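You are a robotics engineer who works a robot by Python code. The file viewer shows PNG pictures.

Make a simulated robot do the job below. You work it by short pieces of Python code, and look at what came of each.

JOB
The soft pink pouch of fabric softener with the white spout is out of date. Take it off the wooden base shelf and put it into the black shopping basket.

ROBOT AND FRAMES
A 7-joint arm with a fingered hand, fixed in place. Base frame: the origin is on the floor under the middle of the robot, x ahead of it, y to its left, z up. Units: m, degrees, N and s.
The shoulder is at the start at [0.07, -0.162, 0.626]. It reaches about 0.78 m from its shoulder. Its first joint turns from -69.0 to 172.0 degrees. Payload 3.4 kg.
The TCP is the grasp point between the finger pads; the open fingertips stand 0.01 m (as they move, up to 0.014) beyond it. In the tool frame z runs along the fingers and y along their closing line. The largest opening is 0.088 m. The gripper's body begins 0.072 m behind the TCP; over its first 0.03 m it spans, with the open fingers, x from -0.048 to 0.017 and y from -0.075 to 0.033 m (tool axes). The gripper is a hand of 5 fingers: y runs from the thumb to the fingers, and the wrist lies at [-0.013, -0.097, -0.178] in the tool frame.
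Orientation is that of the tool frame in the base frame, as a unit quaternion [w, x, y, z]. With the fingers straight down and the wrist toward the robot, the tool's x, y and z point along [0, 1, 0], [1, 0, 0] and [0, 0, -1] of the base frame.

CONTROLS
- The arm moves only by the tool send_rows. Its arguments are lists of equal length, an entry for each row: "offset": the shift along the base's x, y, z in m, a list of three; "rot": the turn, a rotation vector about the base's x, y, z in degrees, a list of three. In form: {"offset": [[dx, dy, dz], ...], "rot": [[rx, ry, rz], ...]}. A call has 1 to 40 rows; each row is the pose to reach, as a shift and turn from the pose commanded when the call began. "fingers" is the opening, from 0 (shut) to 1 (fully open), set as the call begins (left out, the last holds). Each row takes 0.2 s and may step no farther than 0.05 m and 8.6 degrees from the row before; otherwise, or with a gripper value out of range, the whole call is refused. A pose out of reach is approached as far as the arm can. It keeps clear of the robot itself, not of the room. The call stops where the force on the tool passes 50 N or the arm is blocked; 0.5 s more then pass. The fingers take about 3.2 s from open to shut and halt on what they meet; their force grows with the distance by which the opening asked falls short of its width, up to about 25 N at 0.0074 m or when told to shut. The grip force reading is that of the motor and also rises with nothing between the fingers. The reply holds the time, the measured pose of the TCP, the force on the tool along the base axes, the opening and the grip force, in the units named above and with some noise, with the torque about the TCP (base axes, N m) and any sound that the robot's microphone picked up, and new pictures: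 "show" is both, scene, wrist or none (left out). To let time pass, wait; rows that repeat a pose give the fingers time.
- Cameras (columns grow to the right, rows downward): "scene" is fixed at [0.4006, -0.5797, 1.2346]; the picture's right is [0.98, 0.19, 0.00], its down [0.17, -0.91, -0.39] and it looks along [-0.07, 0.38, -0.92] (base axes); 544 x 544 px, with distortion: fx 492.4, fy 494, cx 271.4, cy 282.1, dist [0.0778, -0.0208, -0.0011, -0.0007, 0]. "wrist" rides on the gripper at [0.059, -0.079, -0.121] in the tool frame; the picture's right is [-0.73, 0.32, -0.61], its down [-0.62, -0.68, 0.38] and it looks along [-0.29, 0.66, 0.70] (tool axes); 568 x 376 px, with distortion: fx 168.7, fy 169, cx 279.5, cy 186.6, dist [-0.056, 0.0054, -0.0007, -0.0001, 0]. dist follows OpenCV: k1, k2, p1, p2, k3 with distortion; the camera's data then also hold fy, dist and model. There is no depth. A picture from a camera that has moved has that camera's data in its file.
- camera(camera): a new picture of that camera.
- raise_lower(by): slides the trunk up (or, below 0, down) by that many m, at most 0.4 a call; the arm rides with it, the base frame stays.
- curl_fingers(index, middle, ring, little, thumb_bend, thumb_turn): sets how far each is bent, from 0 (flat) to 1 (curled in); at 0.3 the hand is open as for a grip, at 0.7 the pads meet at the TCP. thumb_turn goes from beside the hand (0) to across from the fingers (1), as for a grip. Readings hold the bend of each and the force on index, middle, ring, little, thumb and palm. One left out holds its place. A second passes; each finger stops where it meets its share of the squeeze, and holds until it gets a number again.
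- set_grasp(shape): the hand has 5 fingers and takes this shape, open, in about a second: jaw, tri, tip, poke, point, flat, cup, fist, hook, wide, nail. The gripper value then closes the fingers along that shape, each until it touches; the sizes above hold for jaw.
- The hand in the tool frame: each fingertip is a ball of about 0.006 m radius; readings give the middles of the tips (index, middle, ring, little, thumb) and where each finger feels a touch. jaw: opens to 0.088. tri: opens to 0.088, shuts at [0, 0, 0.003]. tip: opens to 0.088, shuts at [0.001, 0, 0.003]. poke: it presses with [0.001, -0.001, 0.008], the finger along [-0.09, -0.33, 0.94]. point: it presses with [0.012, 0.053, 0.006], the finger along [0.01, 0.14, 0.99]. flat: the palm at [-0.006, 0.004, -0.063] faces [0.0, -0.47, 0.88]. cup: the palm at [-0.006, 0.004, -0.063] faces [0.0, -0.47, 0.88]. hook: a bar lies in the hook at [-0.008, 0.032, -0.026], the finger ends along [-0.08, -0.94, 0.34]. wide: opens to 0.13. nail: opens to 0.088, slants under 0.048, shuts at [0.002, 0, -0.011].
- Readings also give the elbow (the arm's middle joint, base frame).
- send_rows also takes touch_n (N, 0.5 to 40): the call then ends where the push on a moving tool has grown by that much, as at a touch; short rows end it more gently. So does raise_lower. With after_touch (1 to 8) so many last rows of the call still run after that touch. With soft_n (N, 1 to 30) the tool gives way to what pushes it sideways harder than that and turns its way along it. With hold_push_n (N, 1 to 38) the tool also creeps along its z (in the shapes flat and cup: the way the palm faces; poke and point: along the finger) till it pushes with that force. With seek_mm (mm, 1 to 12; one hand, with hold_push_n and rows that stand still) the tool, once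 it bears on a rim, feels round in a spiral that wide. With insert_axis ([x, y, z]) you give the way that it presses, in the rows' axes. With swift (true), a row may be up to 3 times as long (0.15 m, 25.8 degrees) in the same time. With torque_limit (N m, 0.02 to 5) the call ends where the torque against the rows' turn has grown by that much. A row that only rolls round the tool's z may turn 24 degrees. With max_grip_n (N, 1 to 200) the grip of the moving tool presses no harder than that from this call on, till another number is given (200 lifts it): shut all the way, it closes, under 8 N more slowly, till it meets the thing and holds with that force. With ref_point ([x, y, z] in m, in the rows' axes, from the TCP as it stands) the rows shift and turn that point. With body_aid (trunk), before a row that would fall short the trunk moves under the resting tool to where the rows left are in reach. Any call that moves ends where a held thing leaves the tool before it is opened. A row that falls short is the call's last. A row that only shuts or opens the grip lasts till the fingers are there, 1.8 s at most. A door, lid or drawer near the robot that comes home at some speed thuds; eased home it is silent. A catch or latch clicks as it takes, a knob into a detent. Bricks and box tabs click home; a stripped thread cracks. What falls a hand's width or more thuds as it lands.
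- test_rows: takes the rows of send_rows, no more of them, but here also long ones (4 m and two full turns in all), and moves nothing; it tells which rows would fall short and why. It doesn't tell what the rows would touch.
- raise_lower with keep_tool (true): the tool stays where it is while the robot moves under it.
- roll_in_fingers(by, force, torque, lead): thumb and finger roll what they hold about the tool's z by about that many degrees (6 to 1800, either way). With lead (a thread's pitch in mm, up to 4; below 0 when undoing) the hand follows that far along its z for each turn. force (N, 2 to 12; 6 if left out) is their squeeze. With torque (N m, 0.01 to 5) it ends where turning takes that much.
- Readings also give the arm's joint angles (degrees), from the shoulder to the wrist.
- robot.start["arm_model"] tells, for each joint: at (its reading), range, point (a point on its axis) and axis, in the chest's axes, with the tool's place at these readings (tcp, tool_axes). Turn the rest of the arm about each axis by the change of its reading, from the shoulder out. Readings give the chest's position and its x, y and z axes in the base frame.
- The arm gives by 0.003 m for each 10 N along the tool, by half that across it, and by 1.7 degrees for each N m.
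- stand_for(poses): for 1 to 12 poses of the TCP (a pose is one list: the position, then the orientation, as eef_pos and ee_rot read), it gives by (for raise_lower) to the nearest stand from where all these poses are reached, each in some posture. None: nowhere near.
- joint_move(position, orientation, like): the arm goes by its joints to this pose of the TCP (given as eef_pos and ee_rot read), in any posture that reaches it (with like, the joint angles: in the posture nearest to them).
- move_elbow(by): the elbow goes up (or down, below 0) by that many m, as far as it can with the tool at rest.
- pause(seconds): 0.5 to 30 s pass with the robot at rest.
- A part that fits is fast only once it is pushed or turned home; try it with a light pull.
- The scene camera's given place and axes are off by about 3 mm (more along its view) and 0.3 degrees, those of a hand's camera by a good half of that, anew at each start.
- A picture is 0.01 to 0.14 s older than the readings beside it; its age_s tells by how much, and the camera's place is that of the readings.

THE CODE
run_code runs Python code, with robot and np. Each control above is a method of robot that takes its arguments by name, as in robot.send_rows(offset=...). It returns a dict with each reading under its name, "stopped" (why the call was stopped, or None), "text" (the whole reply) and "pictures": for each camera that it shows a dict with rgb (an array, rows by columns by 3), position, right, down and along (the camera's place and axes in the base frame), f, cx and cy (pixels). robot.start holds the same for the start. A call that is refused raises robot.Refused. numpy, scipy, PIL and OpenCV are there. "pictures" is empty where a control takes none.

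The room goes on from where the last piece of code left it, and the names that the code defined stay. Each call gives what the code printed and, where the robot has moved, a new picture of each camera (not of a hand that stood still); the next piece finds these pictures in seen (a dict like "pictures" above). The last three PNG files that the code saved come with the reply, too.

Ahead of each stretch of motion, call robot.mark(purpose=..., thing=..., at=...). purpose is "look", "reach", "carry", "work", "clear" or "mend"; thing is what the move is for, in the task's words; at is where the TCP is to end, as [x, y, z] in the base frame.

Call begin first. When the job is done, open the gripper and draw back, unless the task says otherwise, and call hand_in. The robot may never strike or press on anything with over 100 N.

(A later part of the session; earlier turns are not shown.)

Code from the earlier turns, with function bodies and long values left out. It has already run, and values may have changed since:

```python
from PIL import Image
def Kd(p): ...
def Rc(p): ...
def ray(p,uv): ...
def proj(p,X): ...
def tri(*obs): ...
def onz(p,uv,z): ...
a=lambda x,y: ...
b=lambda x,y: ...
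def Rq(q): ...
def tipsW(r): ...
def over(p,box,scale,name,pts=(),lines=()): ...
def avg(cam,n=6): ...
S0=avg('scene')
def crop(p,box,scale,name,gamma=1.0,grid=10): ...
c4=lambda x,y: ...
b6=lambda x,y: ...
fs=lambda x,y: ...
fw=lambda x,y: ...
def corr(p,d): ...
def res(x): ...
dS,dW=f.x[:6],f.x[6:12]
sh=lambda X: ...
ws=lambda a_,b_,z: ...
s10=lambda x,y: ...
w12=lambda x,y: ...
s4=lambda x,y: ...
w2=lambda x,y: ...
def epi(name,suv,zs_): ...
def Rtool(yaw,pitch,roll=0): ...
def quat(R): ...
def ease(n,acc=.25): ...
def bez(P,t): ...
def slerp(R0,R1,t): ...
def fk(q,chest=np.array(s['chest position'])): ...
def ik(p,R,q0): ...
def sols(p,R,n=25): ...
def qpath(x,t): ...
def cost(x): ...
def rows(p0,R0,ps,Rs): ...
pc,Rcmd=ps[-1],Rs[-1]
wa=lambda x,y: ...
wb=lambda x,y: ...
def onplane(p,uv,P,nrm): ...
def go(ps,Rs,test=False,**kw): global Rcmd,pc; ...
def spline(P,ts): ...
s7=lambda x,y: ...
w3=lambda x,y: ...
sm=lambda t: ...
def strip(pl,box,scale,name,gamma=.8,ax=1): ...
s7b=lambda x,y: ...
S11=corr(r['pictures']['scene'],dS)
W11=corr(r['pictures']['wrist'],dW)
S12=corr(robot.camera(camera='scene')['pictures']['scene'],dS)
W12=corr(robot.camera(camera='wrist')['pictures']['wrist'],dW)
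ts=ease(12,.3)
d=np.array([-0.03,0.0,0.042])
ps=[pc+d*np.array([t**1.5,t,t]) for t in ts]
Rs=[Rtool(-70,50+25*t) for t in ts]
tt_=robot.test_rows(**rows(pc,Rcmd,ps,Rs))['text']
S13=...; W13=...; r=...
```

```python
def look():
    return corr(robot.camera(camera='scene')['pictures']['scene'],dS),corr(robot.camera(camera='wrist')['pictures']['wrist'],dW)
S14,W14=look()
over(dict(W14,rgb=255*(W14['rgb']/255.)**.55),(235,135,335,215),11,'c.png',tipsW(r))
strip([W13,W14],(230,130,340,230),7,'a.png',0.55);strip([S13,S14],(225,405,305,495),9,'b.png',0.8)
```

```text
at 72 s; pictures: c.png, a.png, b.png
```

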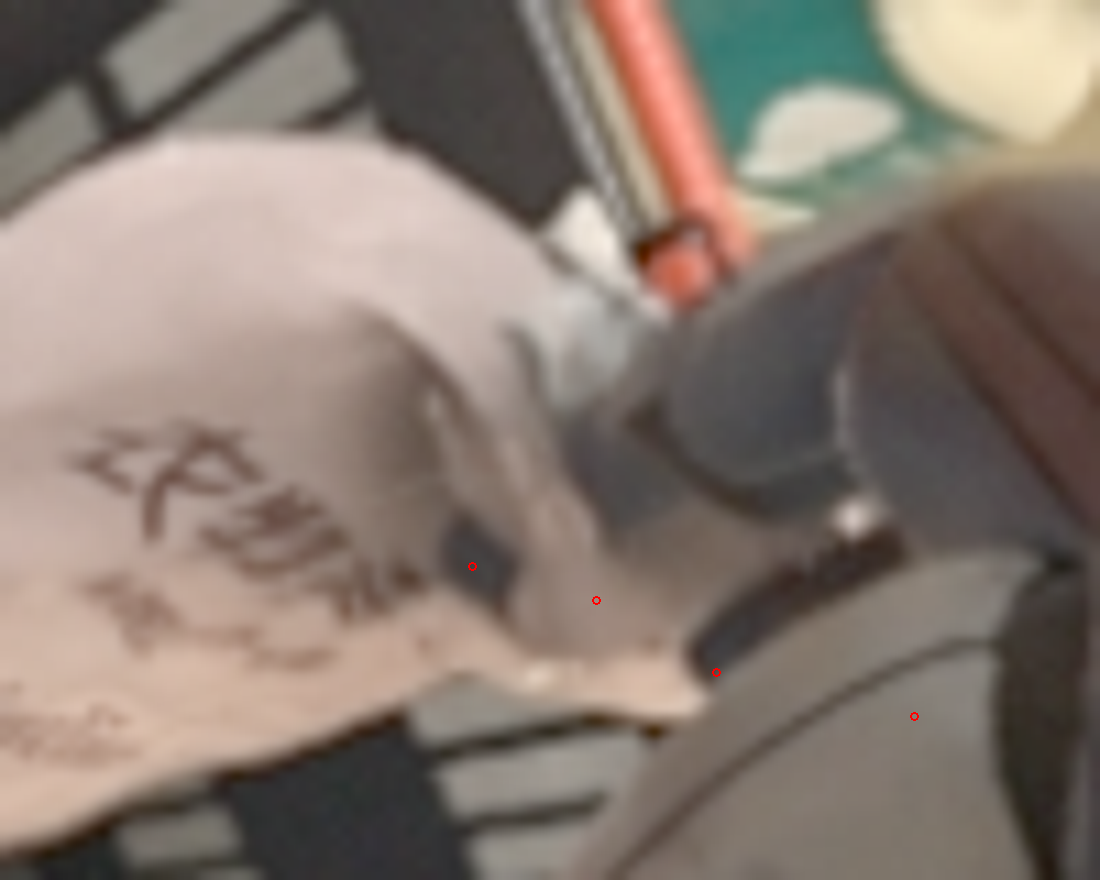

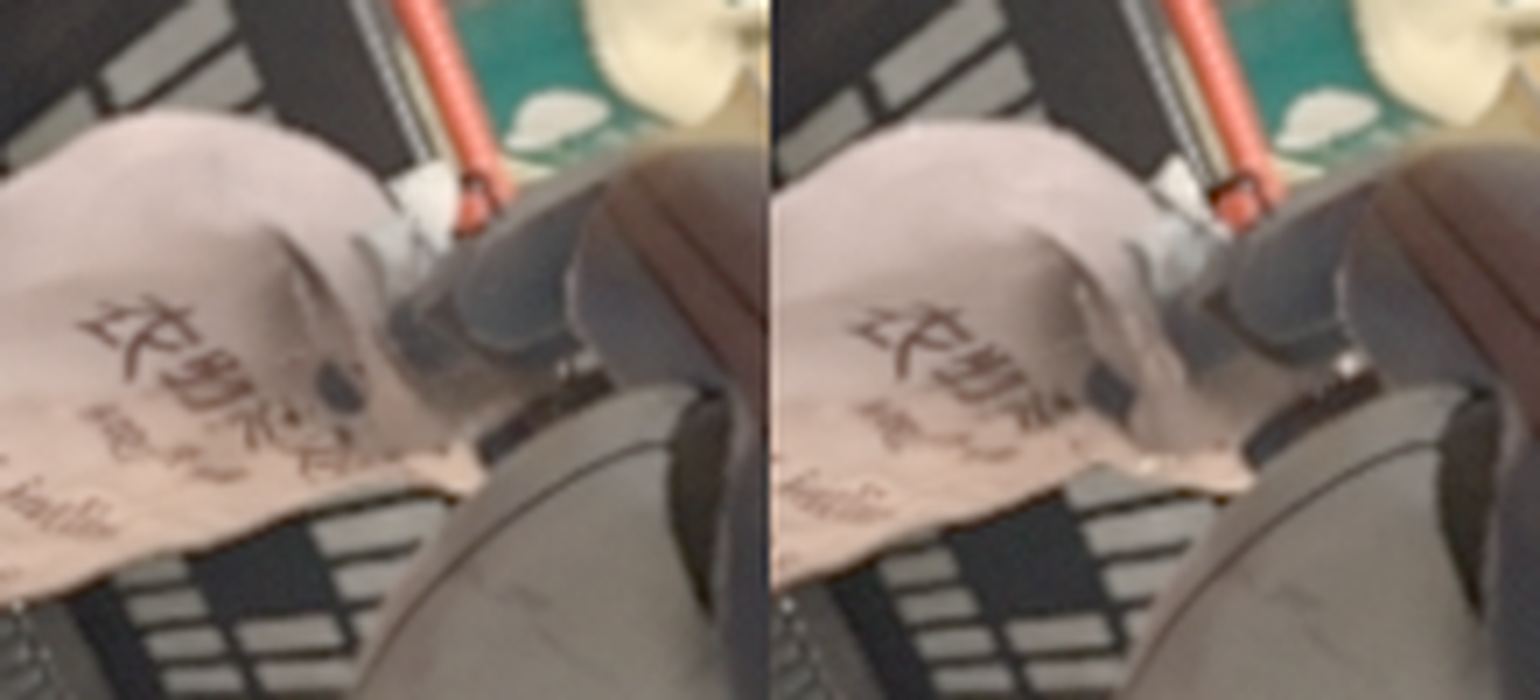

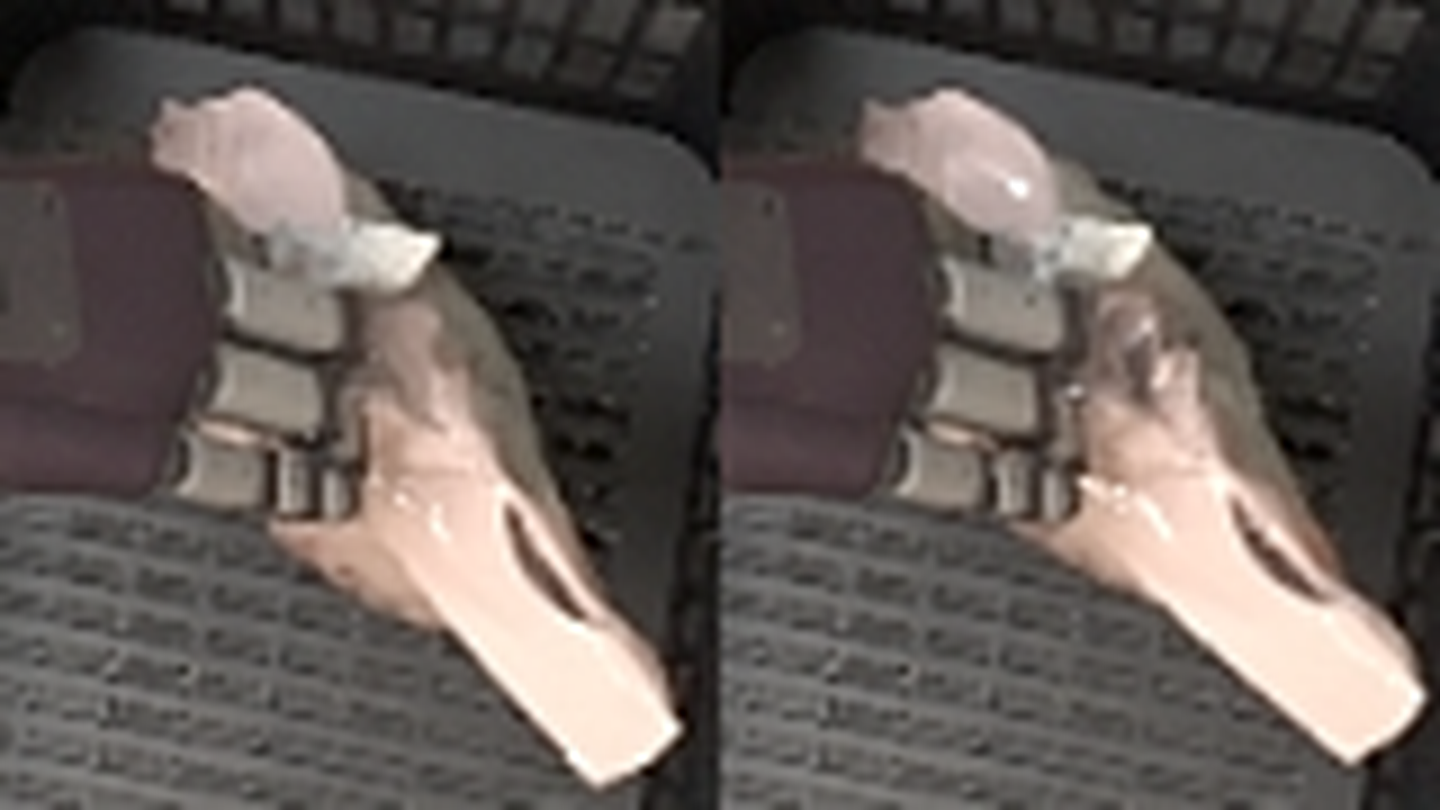

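```python
robot.mark(purpose='mend',thing='pink pouch of fabric softener',at=pc.tolist())
r=robot.curl_fingers(index=0.0,middle=0.12,ring=0.15,little=0.15);print(r['text'])
S15,W15=look()
over(dict(W15,rgb=255*(W15['rgb']/255.)**.55),(200,100,350,230),7,'a.png',tipsW(r))
over(S15,(215,395,335,505),8,'b.png',tipsW(r))
```

```text
t: 73.1
eef_pos: [0.3218, -0.5115, 0.2513]
ee_rot: [0.105, 0.568, 0.812, -0.084]
force: [-0.7, -0.4, -7.3]
mean force: [0.13, 0.29, -7.92]
wrist_torque: [-0.31, 0.5, 0.02]
width: 0.1044
grip_force: 0.0
shape: fingers
bend: [0.14, 0.17, 0.16, 0.15, 0.34, 0.98]
finger forces: [0.0, 0.1, 0.1, 0.0, 0.0, 0.0]
fingertips: [[0.0081, 0.0679, -0.0085], [-0.0058, 0.0689, -0.0022], [-0.0253, 0.0669, -0.0083], [-0.0394, 0.0575, -0.0223], [0.0003, -0.0504, 0.0005]]
joint angles: [48.0, 97.6, -98.9, 95.4, -8.9, 2.0, 72.5]
elbow: [0.0587, -0.4718, 0.6297]
trunk travel left (down, up): [-0.112, 0.828]
chest position: [0.0019, -0.003, 0.6258]
chest axes: [[1.0, 0.0, -0.0005], [0.0, 1.0, 0.0036], [0.0005, -0.0036, 1.0]]
at 74 s; pictures: scene, wrist, a.png, b.png
```

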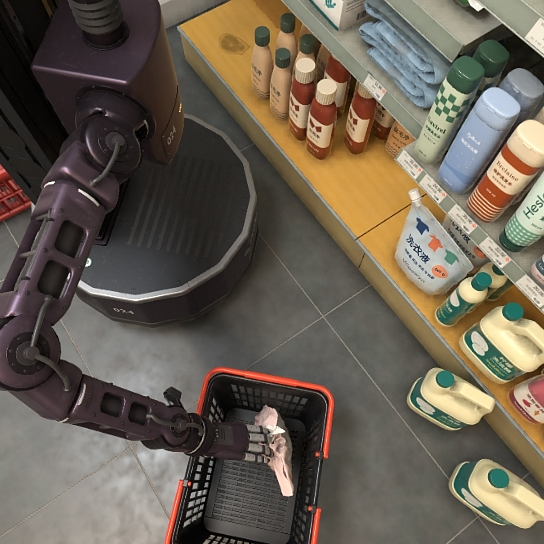

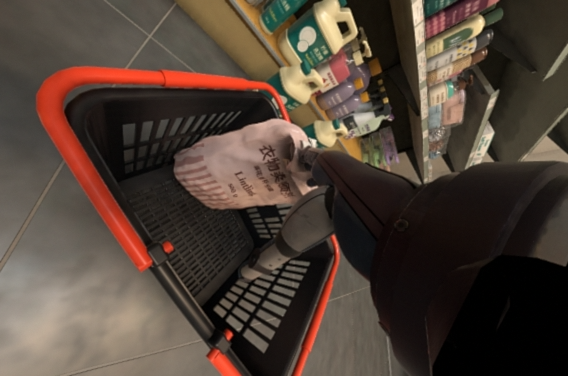

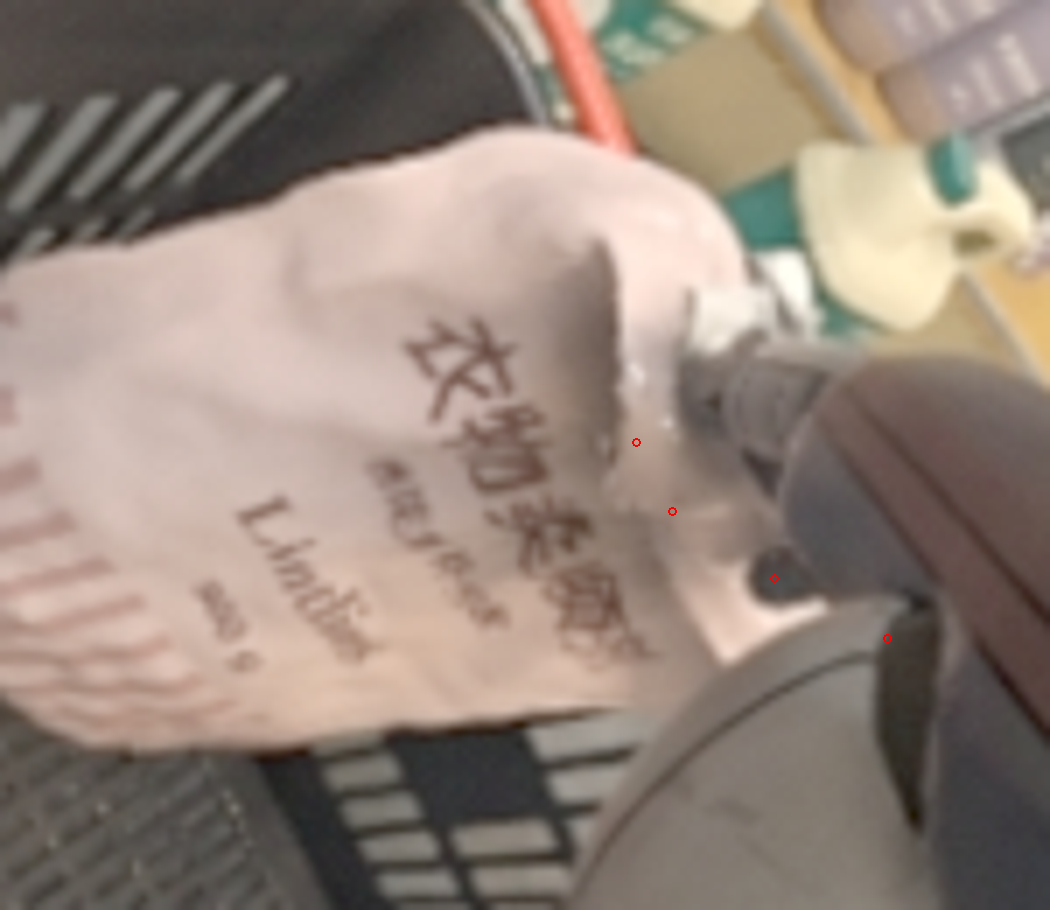

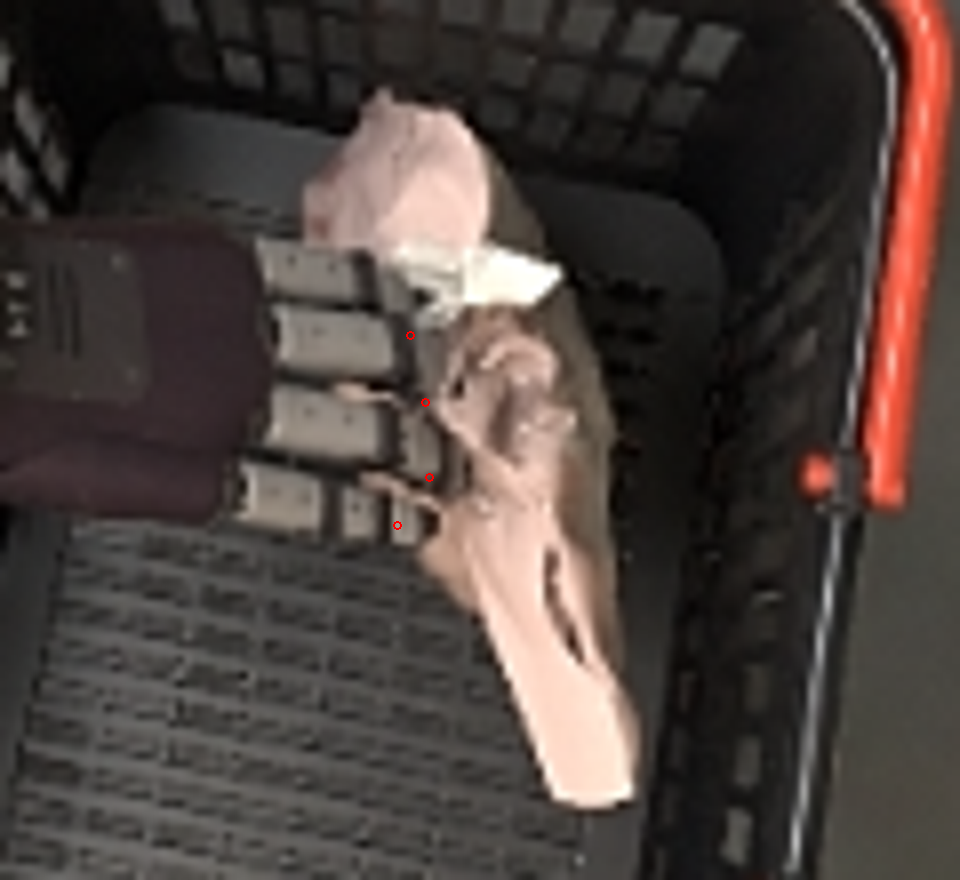

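```python
def show(r):
    S_,W_=look()
    over(dict(W_,rgb=255*(W_['rgb']/255.)**.55),(190,110,350,250),7,'a.png',tipsW(r))
    over(S_,(205,390,335,510),8,'b.png',tipsW(r));return S_,W_
r=robot.curl_fingers(index=0.0,middle=0.75,ring=0.1,little=0.1);print(r['text'])
S16,W16=show(r)
```

```text
t: 78.8
eef_pos: [0.3224, -0.5117, 0.252]
ee_rot: [0.105, 0.569, 0.812, -0.079]
force: [0.1, -0.1, -8.5]
mean force: [0.25, -0.05, -7.99]
wrist_torque: [-0.03, 0.34, 0.04]
width: 0.1155
grip_force: 0.1
shape: fingers
bend: [0.03, 0.48, 0.11, 0.1, 0.34, 0.99]
finger forces: [0.1, 0.0, 0.0, 0.1, 0.0, 0.0]
fingertips: [[0.0096, 0.079, -0.0174], [-0.0088, 0.0285, 0.0052], [-0.0266, 0.0715, -0.0112], [-0.0422, 0.0597, -0.0233], [0.0003, -0.0504, 0.0005]]
joint angles: [48.4, 97.6, -99.1, 95.3, -8.7, 2.5, 72.5]
elbow: [0.0587, -0.4718, 0.6297]
trunk travel left (down, up): [-0.112, 0.828]
chest position: [0.0018, -0.0029, 0.6258]
chest axes: [[1.0, 0.0, -0.0004], [0.0, 1.0, 0.0035], [0.0004, -0.0035, 1.0]]
at 80 s; pictures: scene, wrist, a.png, b.png
```

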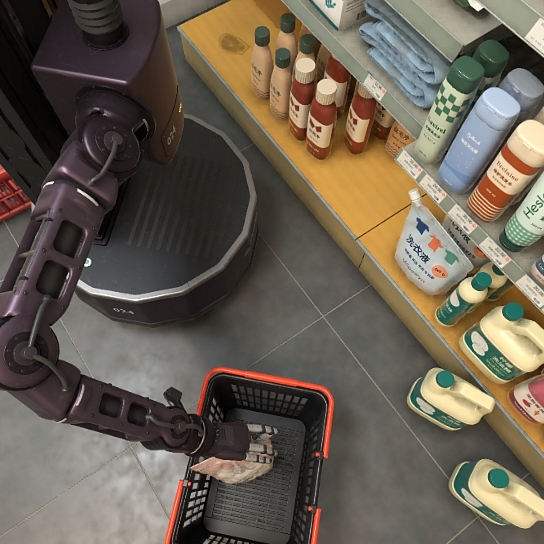

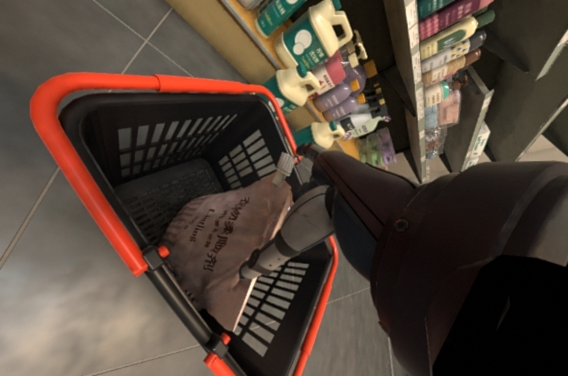

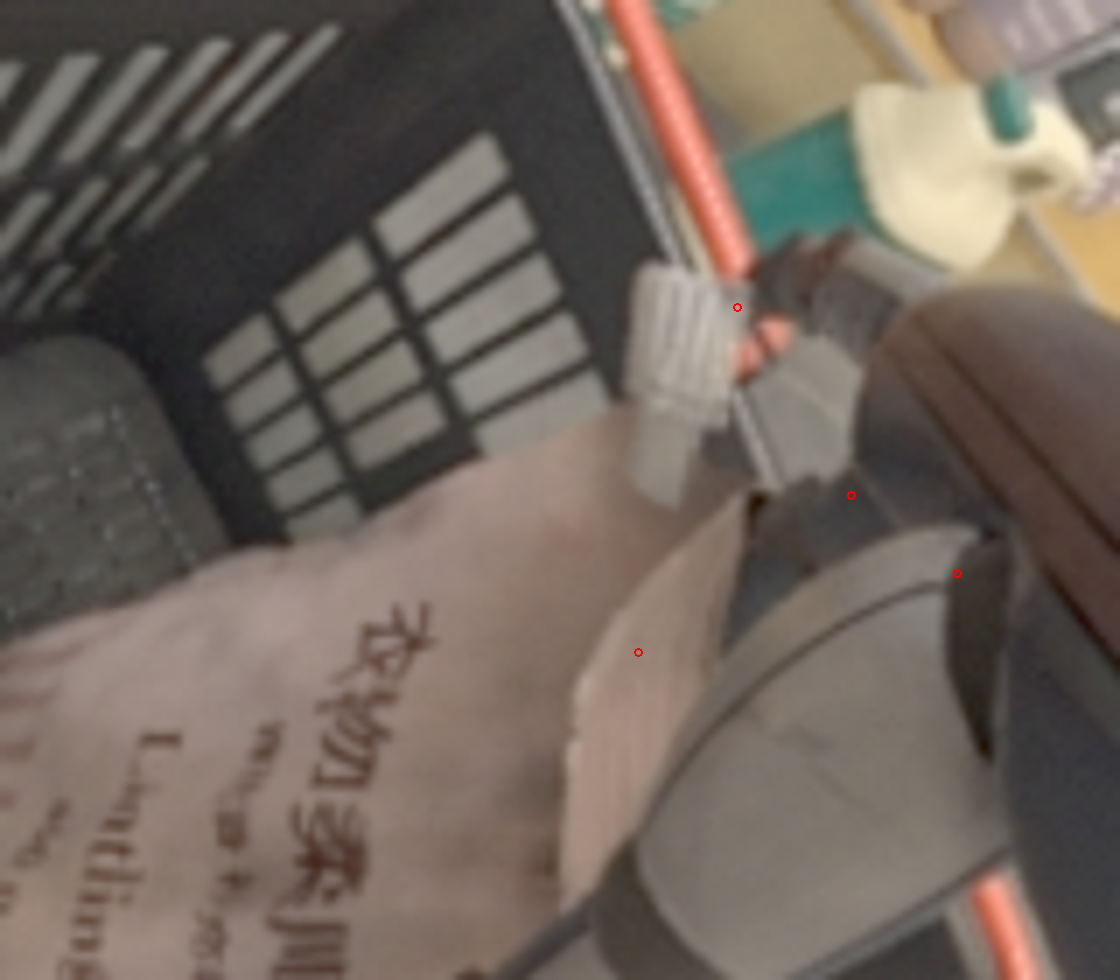

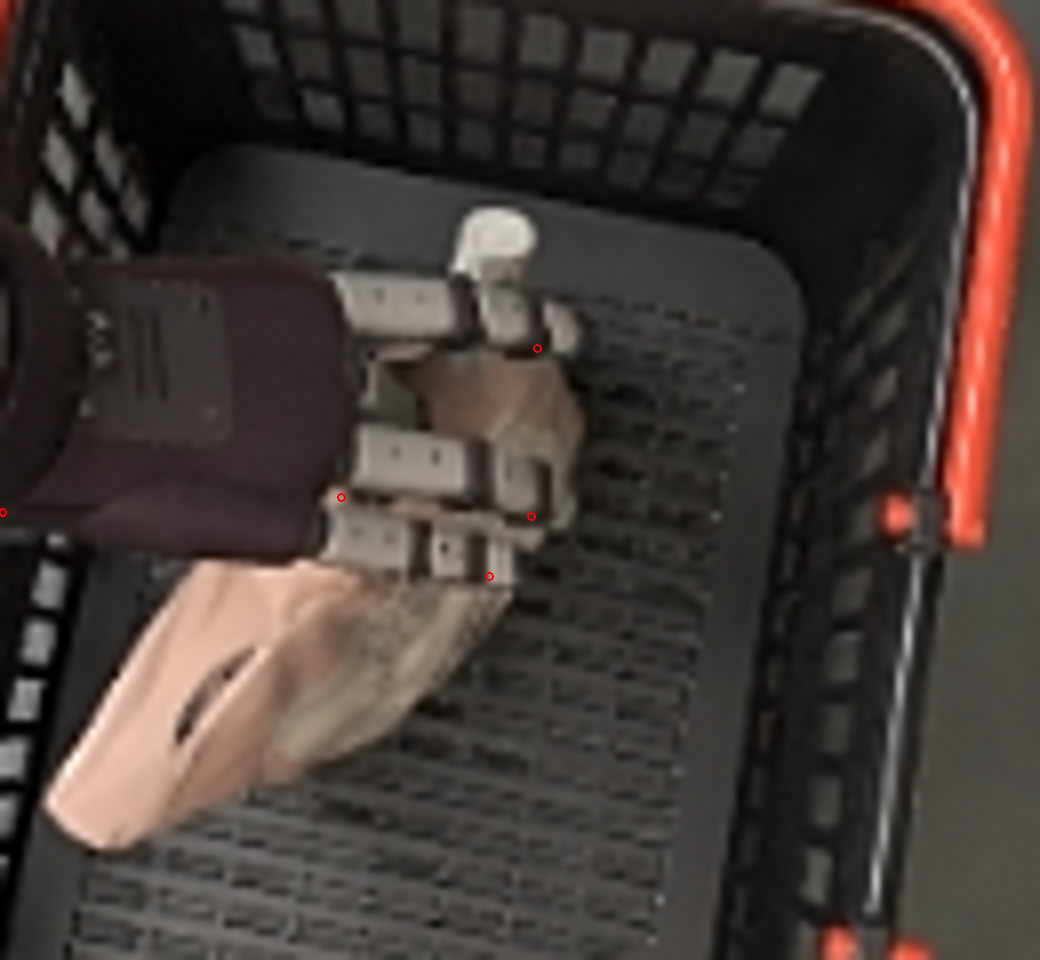

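```python
r=robot.curl_fingers(middle=0.15);print(r['text'])
S17,W17=show(r)
```

```text
t: 82.1
eef_pos: [0.3227, -0.5114, 0.255]
ee_rot: [0.106, 0.57, 0.811, -0.078]
force: [-0.8, 0.7, -3.9]
mean force: [-0.66, -0.06, -4.87]
wrist_torque: [-0.04, 0.23, -0.03]
width: 0.1184
grip_force: 0.1
shape: fingers
bend: [0.0, 0.37, 0.11, 0.1, 0.34, 0.99]
finger forces: [0.0, 0.0, 0.0, 0.0, 0.0, 0.0]
fingertips: [[0.0108, 0.0809, -0.0204], [-0.0082, 0.0396, 0.0077], [-0.0266, 0.0715, -0.0112], [-0.0422, 0.0597, -0.0233], [0.0003, -0.0504, 0.0005]]
joint angles: [49.6, 97.9, -100.0, 95.5, -8.4, 2.6, 72.2]
elbow: [0.0546, -0.4728, 0.631]
trunk travel left (down, up): [-0.112, 0.828]
chest position: [0.0016, -0.0028, 0.6258]
chest axes: [[1.0, -0.0001, -0.0001], [0.0001, 1.0, 0.0032], [0.0001, -0.0032, 1.0]]
at 83 s; pictures: scene, wrist, a.png, b.png
```

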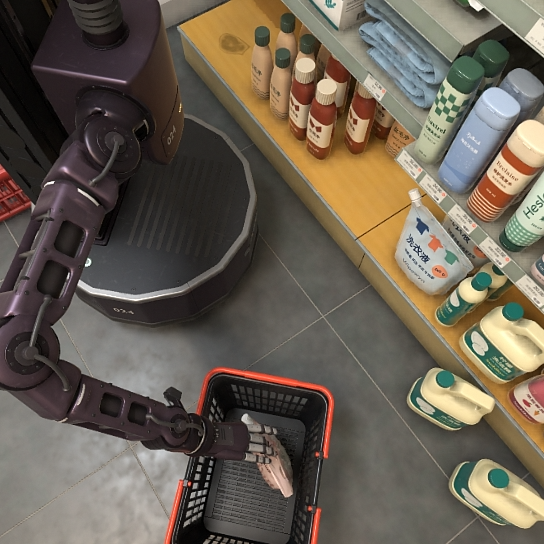

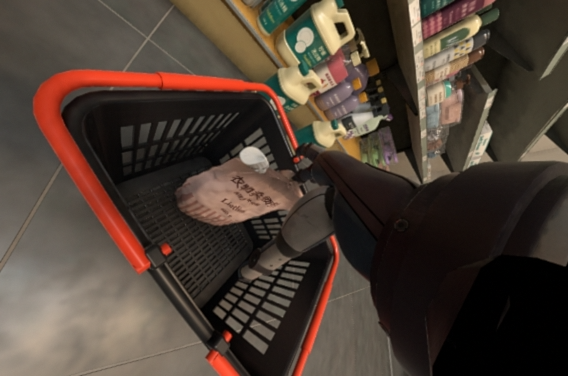

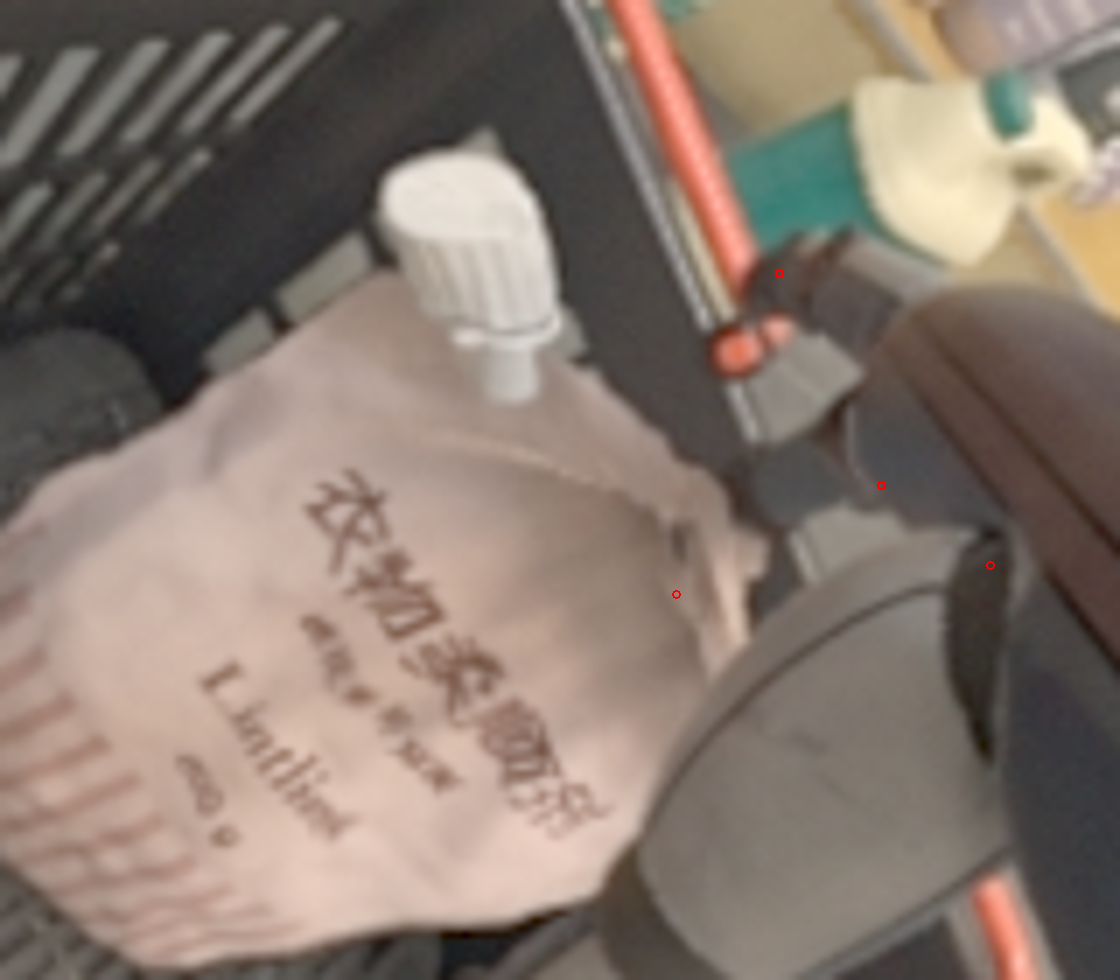

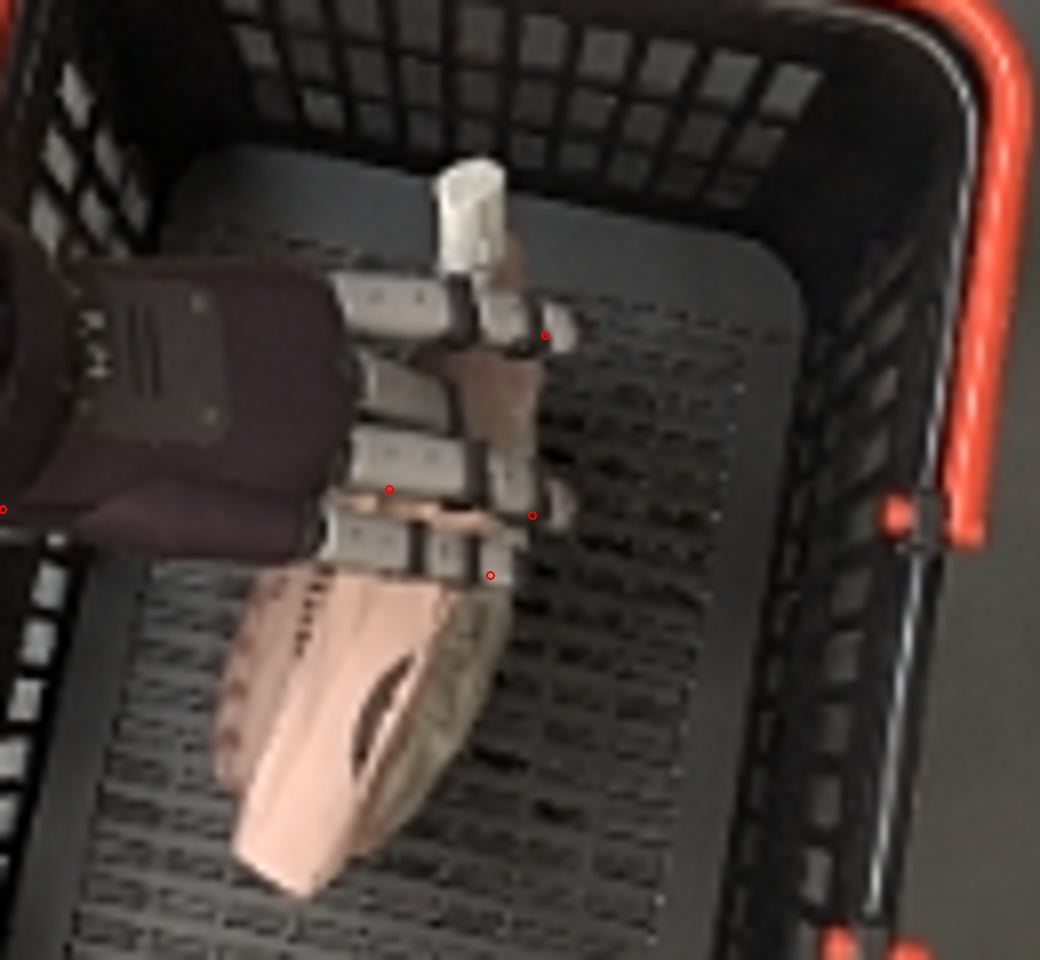

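```python
ts=ease(8,.3)
ps=[pc+np.array([-0.012,-0.005,0.03])*t for t in ts]
robot.mark(purpose='mend',thing='pink pouch of fabric softener',at=ps[-1].tolist())
r=go(ps,[Rcmd]*len(ps))
S18,W18=show(r)
```

```text
t: 85.2
eef_pos: [0.3128, -0.5158, 0.287]
ee_rot: [0.109, 0.569, 0.811, -0.075]
force: [0.3, 0.6, 0.2]
wrist_torque: [-0.02, -0.01, 0.03]
width: 0.1184
grip_force: 0.1
shape: fingers
bend: [0.0, 0.15, 0.11, 0.1, 0.25, 1.0]
finger forces: [0.1, 0.0, 0.1, 0.0, 0.1, 0.1]
fingertips: [[0.0108, 0.0809, -0.0204], [-0.0091, 0.0708, -0.0011], [-0.0266, 0.0715, -0.0112], [-0.0422, 0.0597, -0.0233], [-0.0004, -0.0513, 0.0008]]
joint angles: [40.3, 103.4, -89.9, 99.4, -9.8, 4.4, 74.9]
elbow: [0.0418, -0.4706, 0.658]
joints allow a turn about the tool's z of: [100.0, -90.0]
trunk travel left (down, up): [-0.112, 0.828]
chest position: [-0.0006, -0.0011, 0.6265]
chest axes: [[1.0, 0.0, 0.0003], [0.0, 1.0, 0.0026], [-0.0003, -0.0026, 1.0]]
at 85 s; pictures: scene, wrist, a.png, b.png
```

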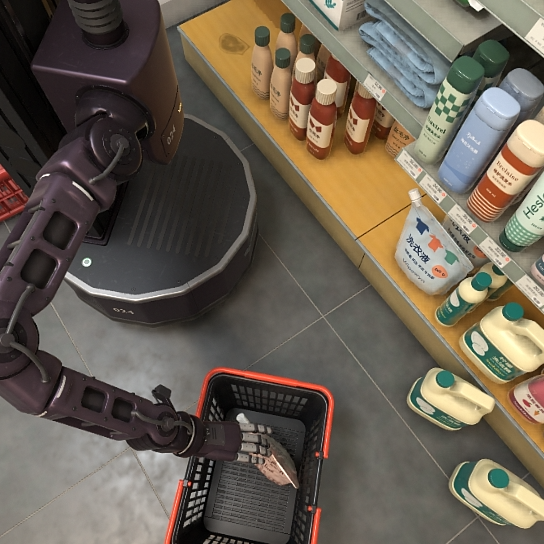

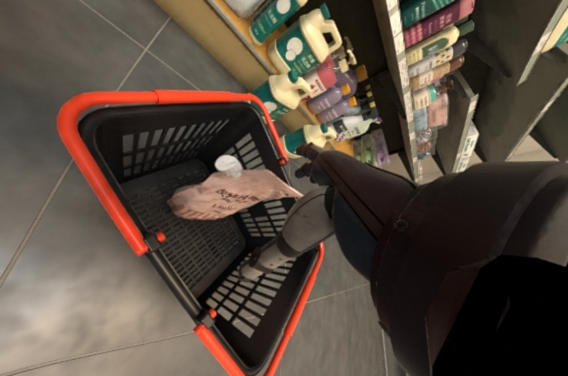

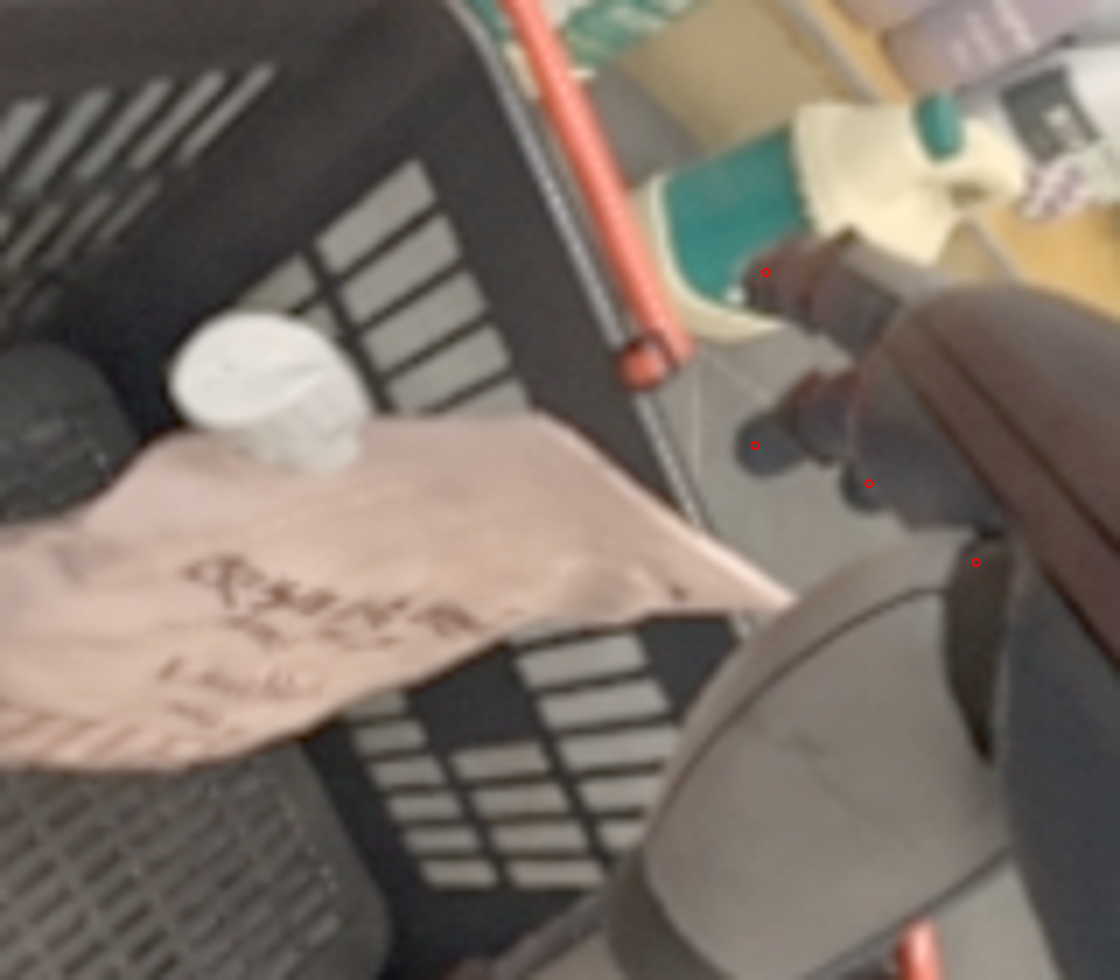

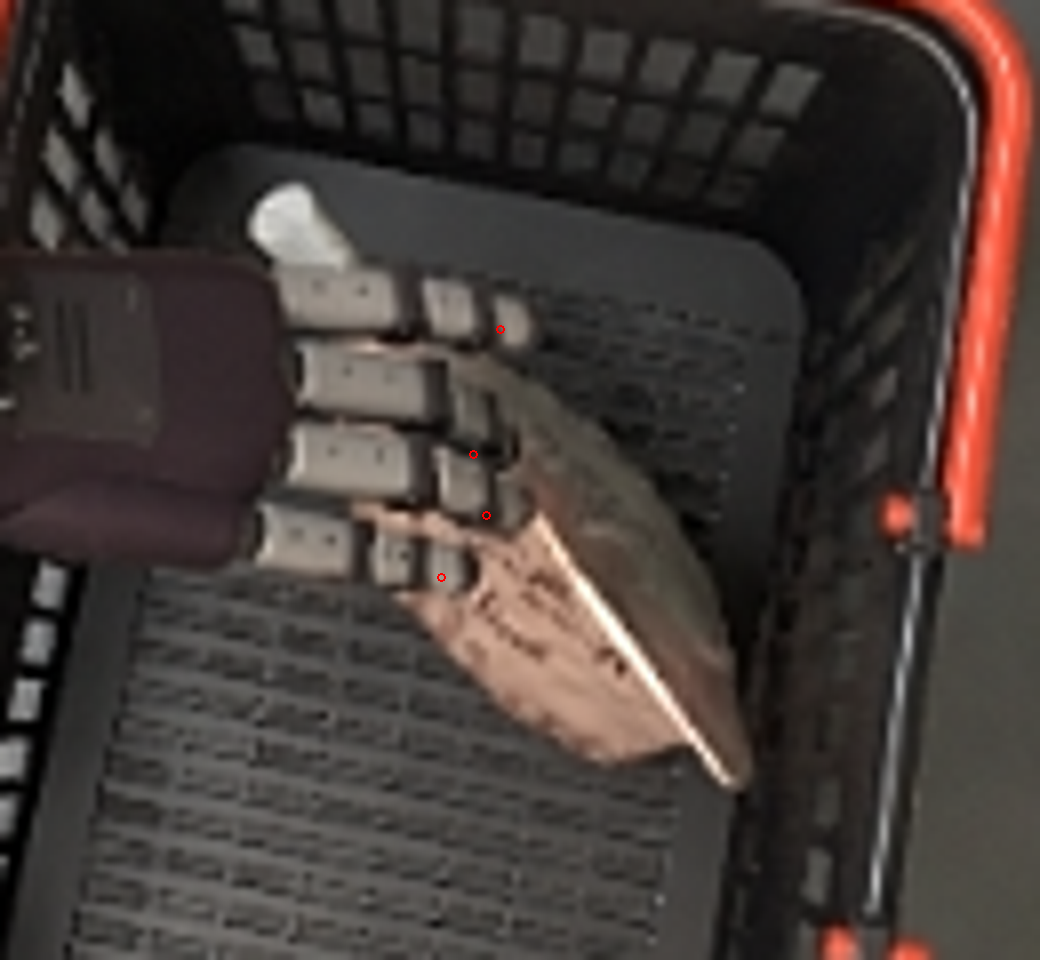

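```python
ts=ease(8,.3);pe=np.array([0.31,-0.44,0.42])
ps=[bez([pc,pc+np.array([0,0.01,0.08]),pe],t) for t in ts]
tt_=robot.test_rows(**rows(pc,Rcmd,ps,[Rcmd]*8))['text'];print(tt_)
if tt_.startswith('every row'):
    robot.mark(purpose='clear',thing='pink pouch of fabric softener',at=pe.tolist())
    r=go(ps,[Rcmd]*8,fingers=1.0)
    SF=avg('scene',4);WF=avg('wrist',2)
    strip([S0,SF],(240,0,544,544),2,'a.png',0.9)
    D=np.abs(SF['rgb']-S0['rgb']).max(2);Image.fromarray(np.clip(D*4,0,255).astype(np.uint8)).resize((1088,1088)).save('b.png')
    crop(WF,(40,80,340,330),4,'c.png',0.7)
```

```text
every row is in reach
fingertips at the last pose, as now bent (base frame): [[0.379, -0.398, 0.436], [0.379, -0.423, 0.424], [0.384, -0.436, 0.437], [0.376, -0.451, 0.454], [0.261, -0.457, 0.419]]
t: 87.7
eef_pos: [0.309, -0.4395, 0.421]
ee_rot: [0.109, 0.569, 0.811, -0.075]
force: [-0.1, -0.1, 0.4]
wrist_torque: [-0.04, 0.01, -0.02]
width: 0.0813
grip_force: 0.0
shape: jaw
bend: [0.3, 0.3, 0.3, 0.3, 0.35, 0.97]
finger forces: [0.0, 0.0, 0.1, 0.0, 0.1, 0.1]
fingertips: [[0.0046, 0.0505, 0.0021], [-0.008, 0.0496, 0.0025], [-0.023, 0.0506, -0.0007], [-0.0361, 0.0484, -0.0156], [0.0001, -0.0505, 0.0011]]
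joint angles: [16.5, 128.1, -61.5, 126.6, -3.3, -1.7, 85.6]
elbow: [0.0338, -0.4173, 0.7933]
joints allow a turn about the tool's z of: [120.0, -290.0]
trunk travel left (down, up): [-0.112, 0.828]
chest position: [-0.0006, -0.0009, 0.6265]
chest axes: [[1.0, 0.0, 0.0003], [0.0, 1.0, 0.0024], [-0.0003, -0.0024, 1.0]]
at 90 s; pictures: scene, wrist, a.png, b.png, c.png
```

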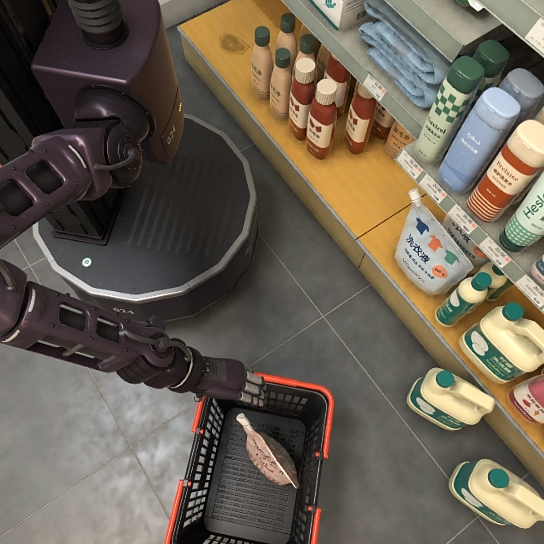

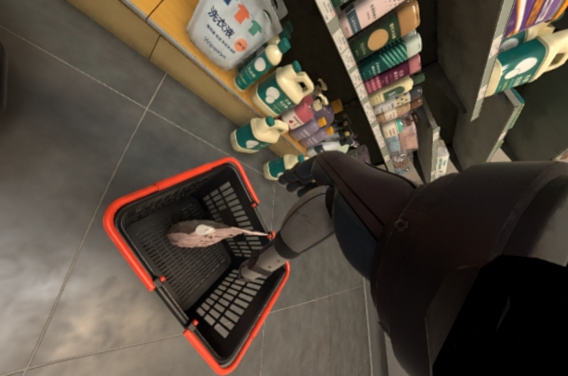

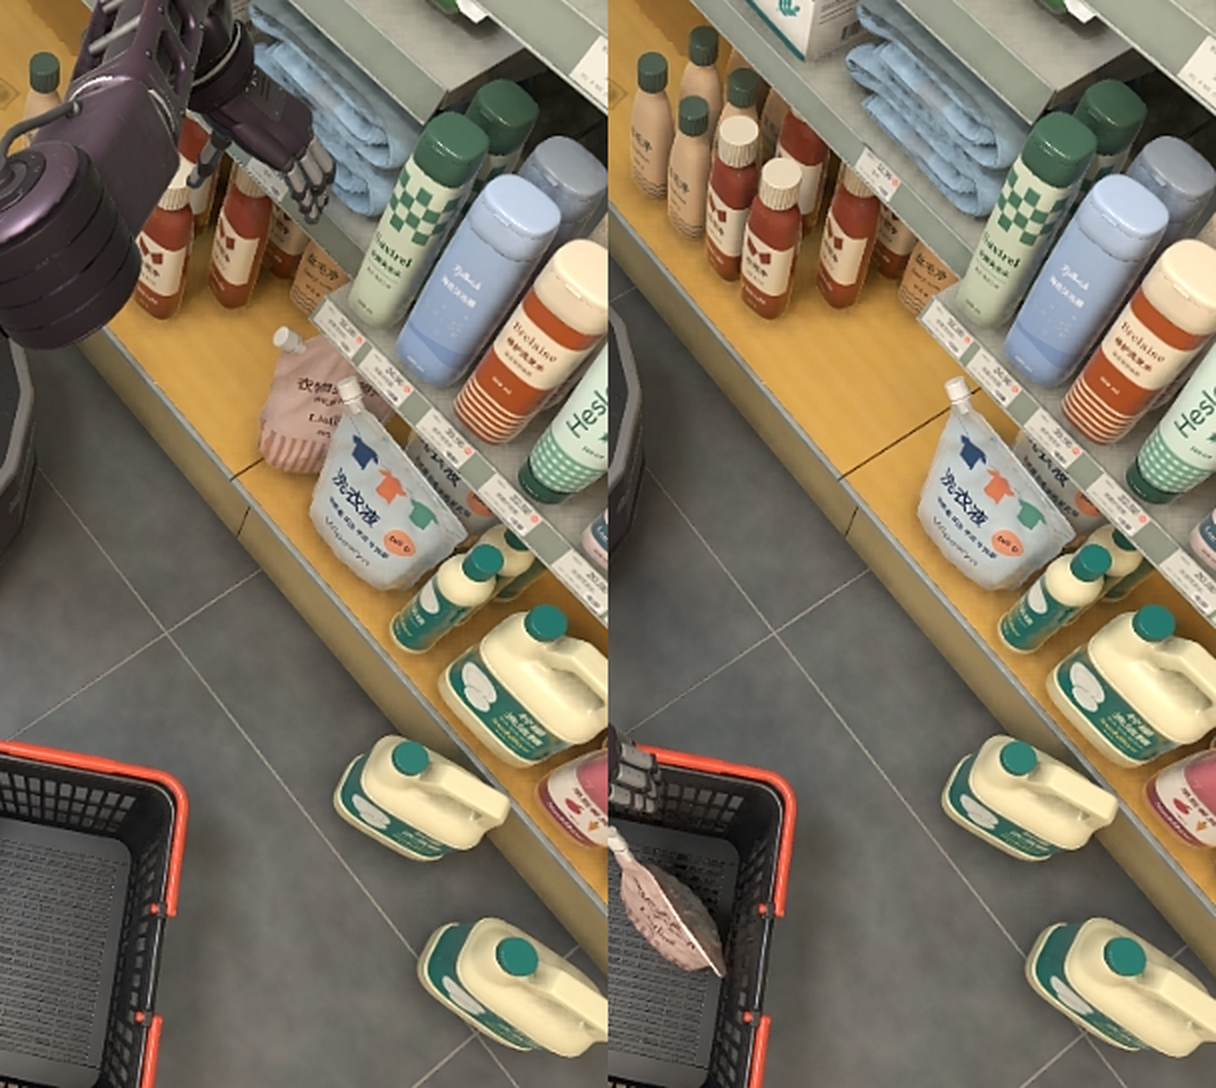

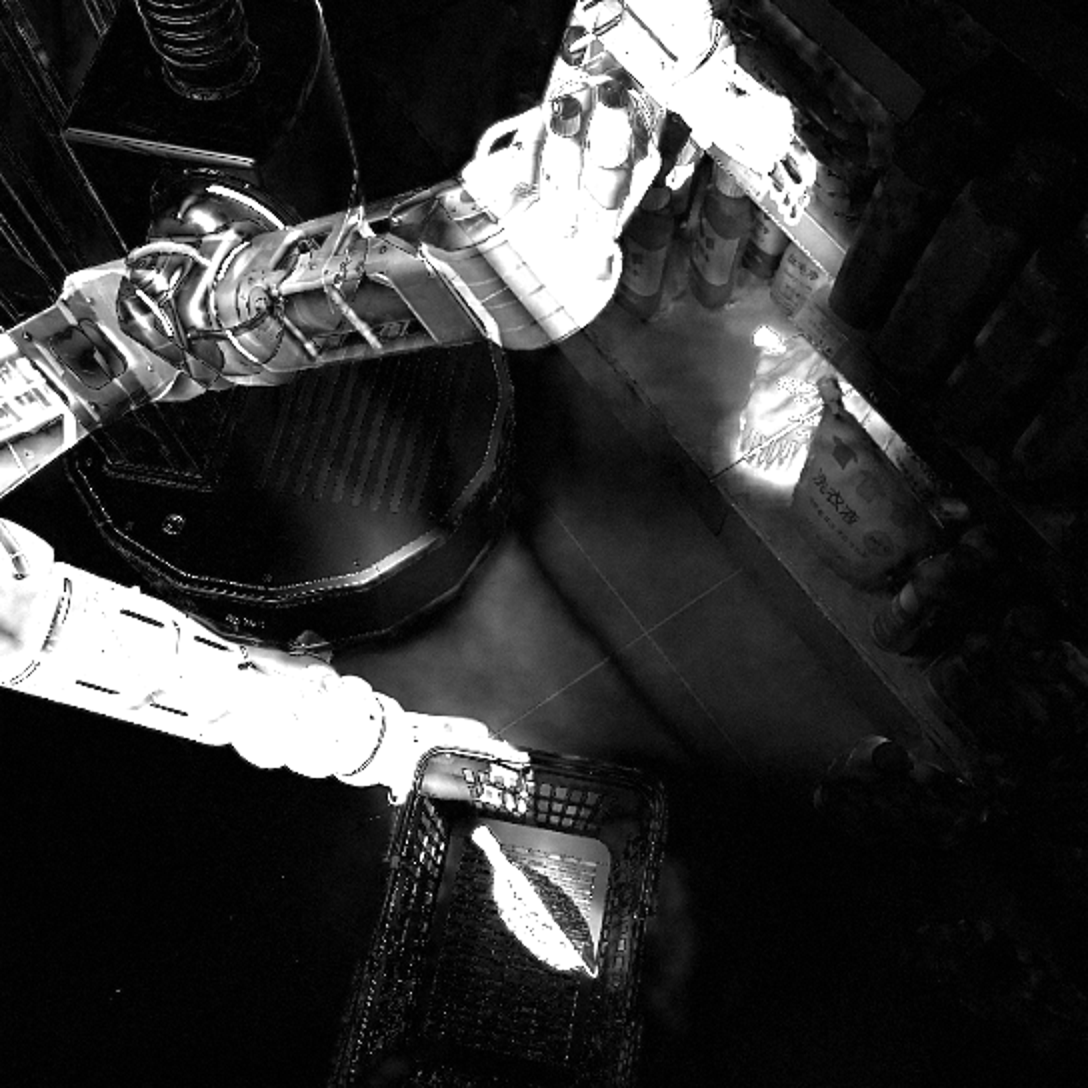

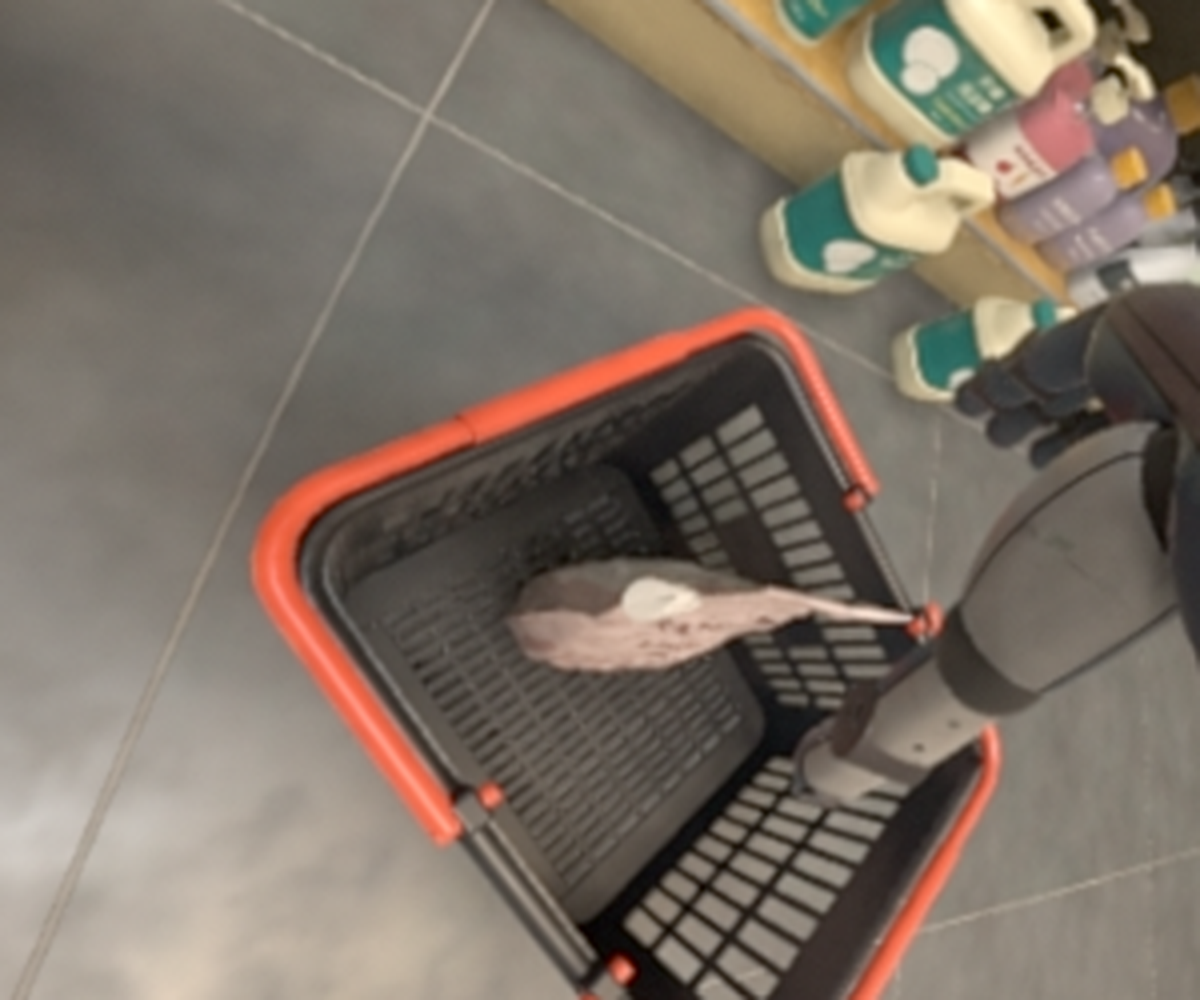

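Request:
hand_in()

```text
Handed in.
```

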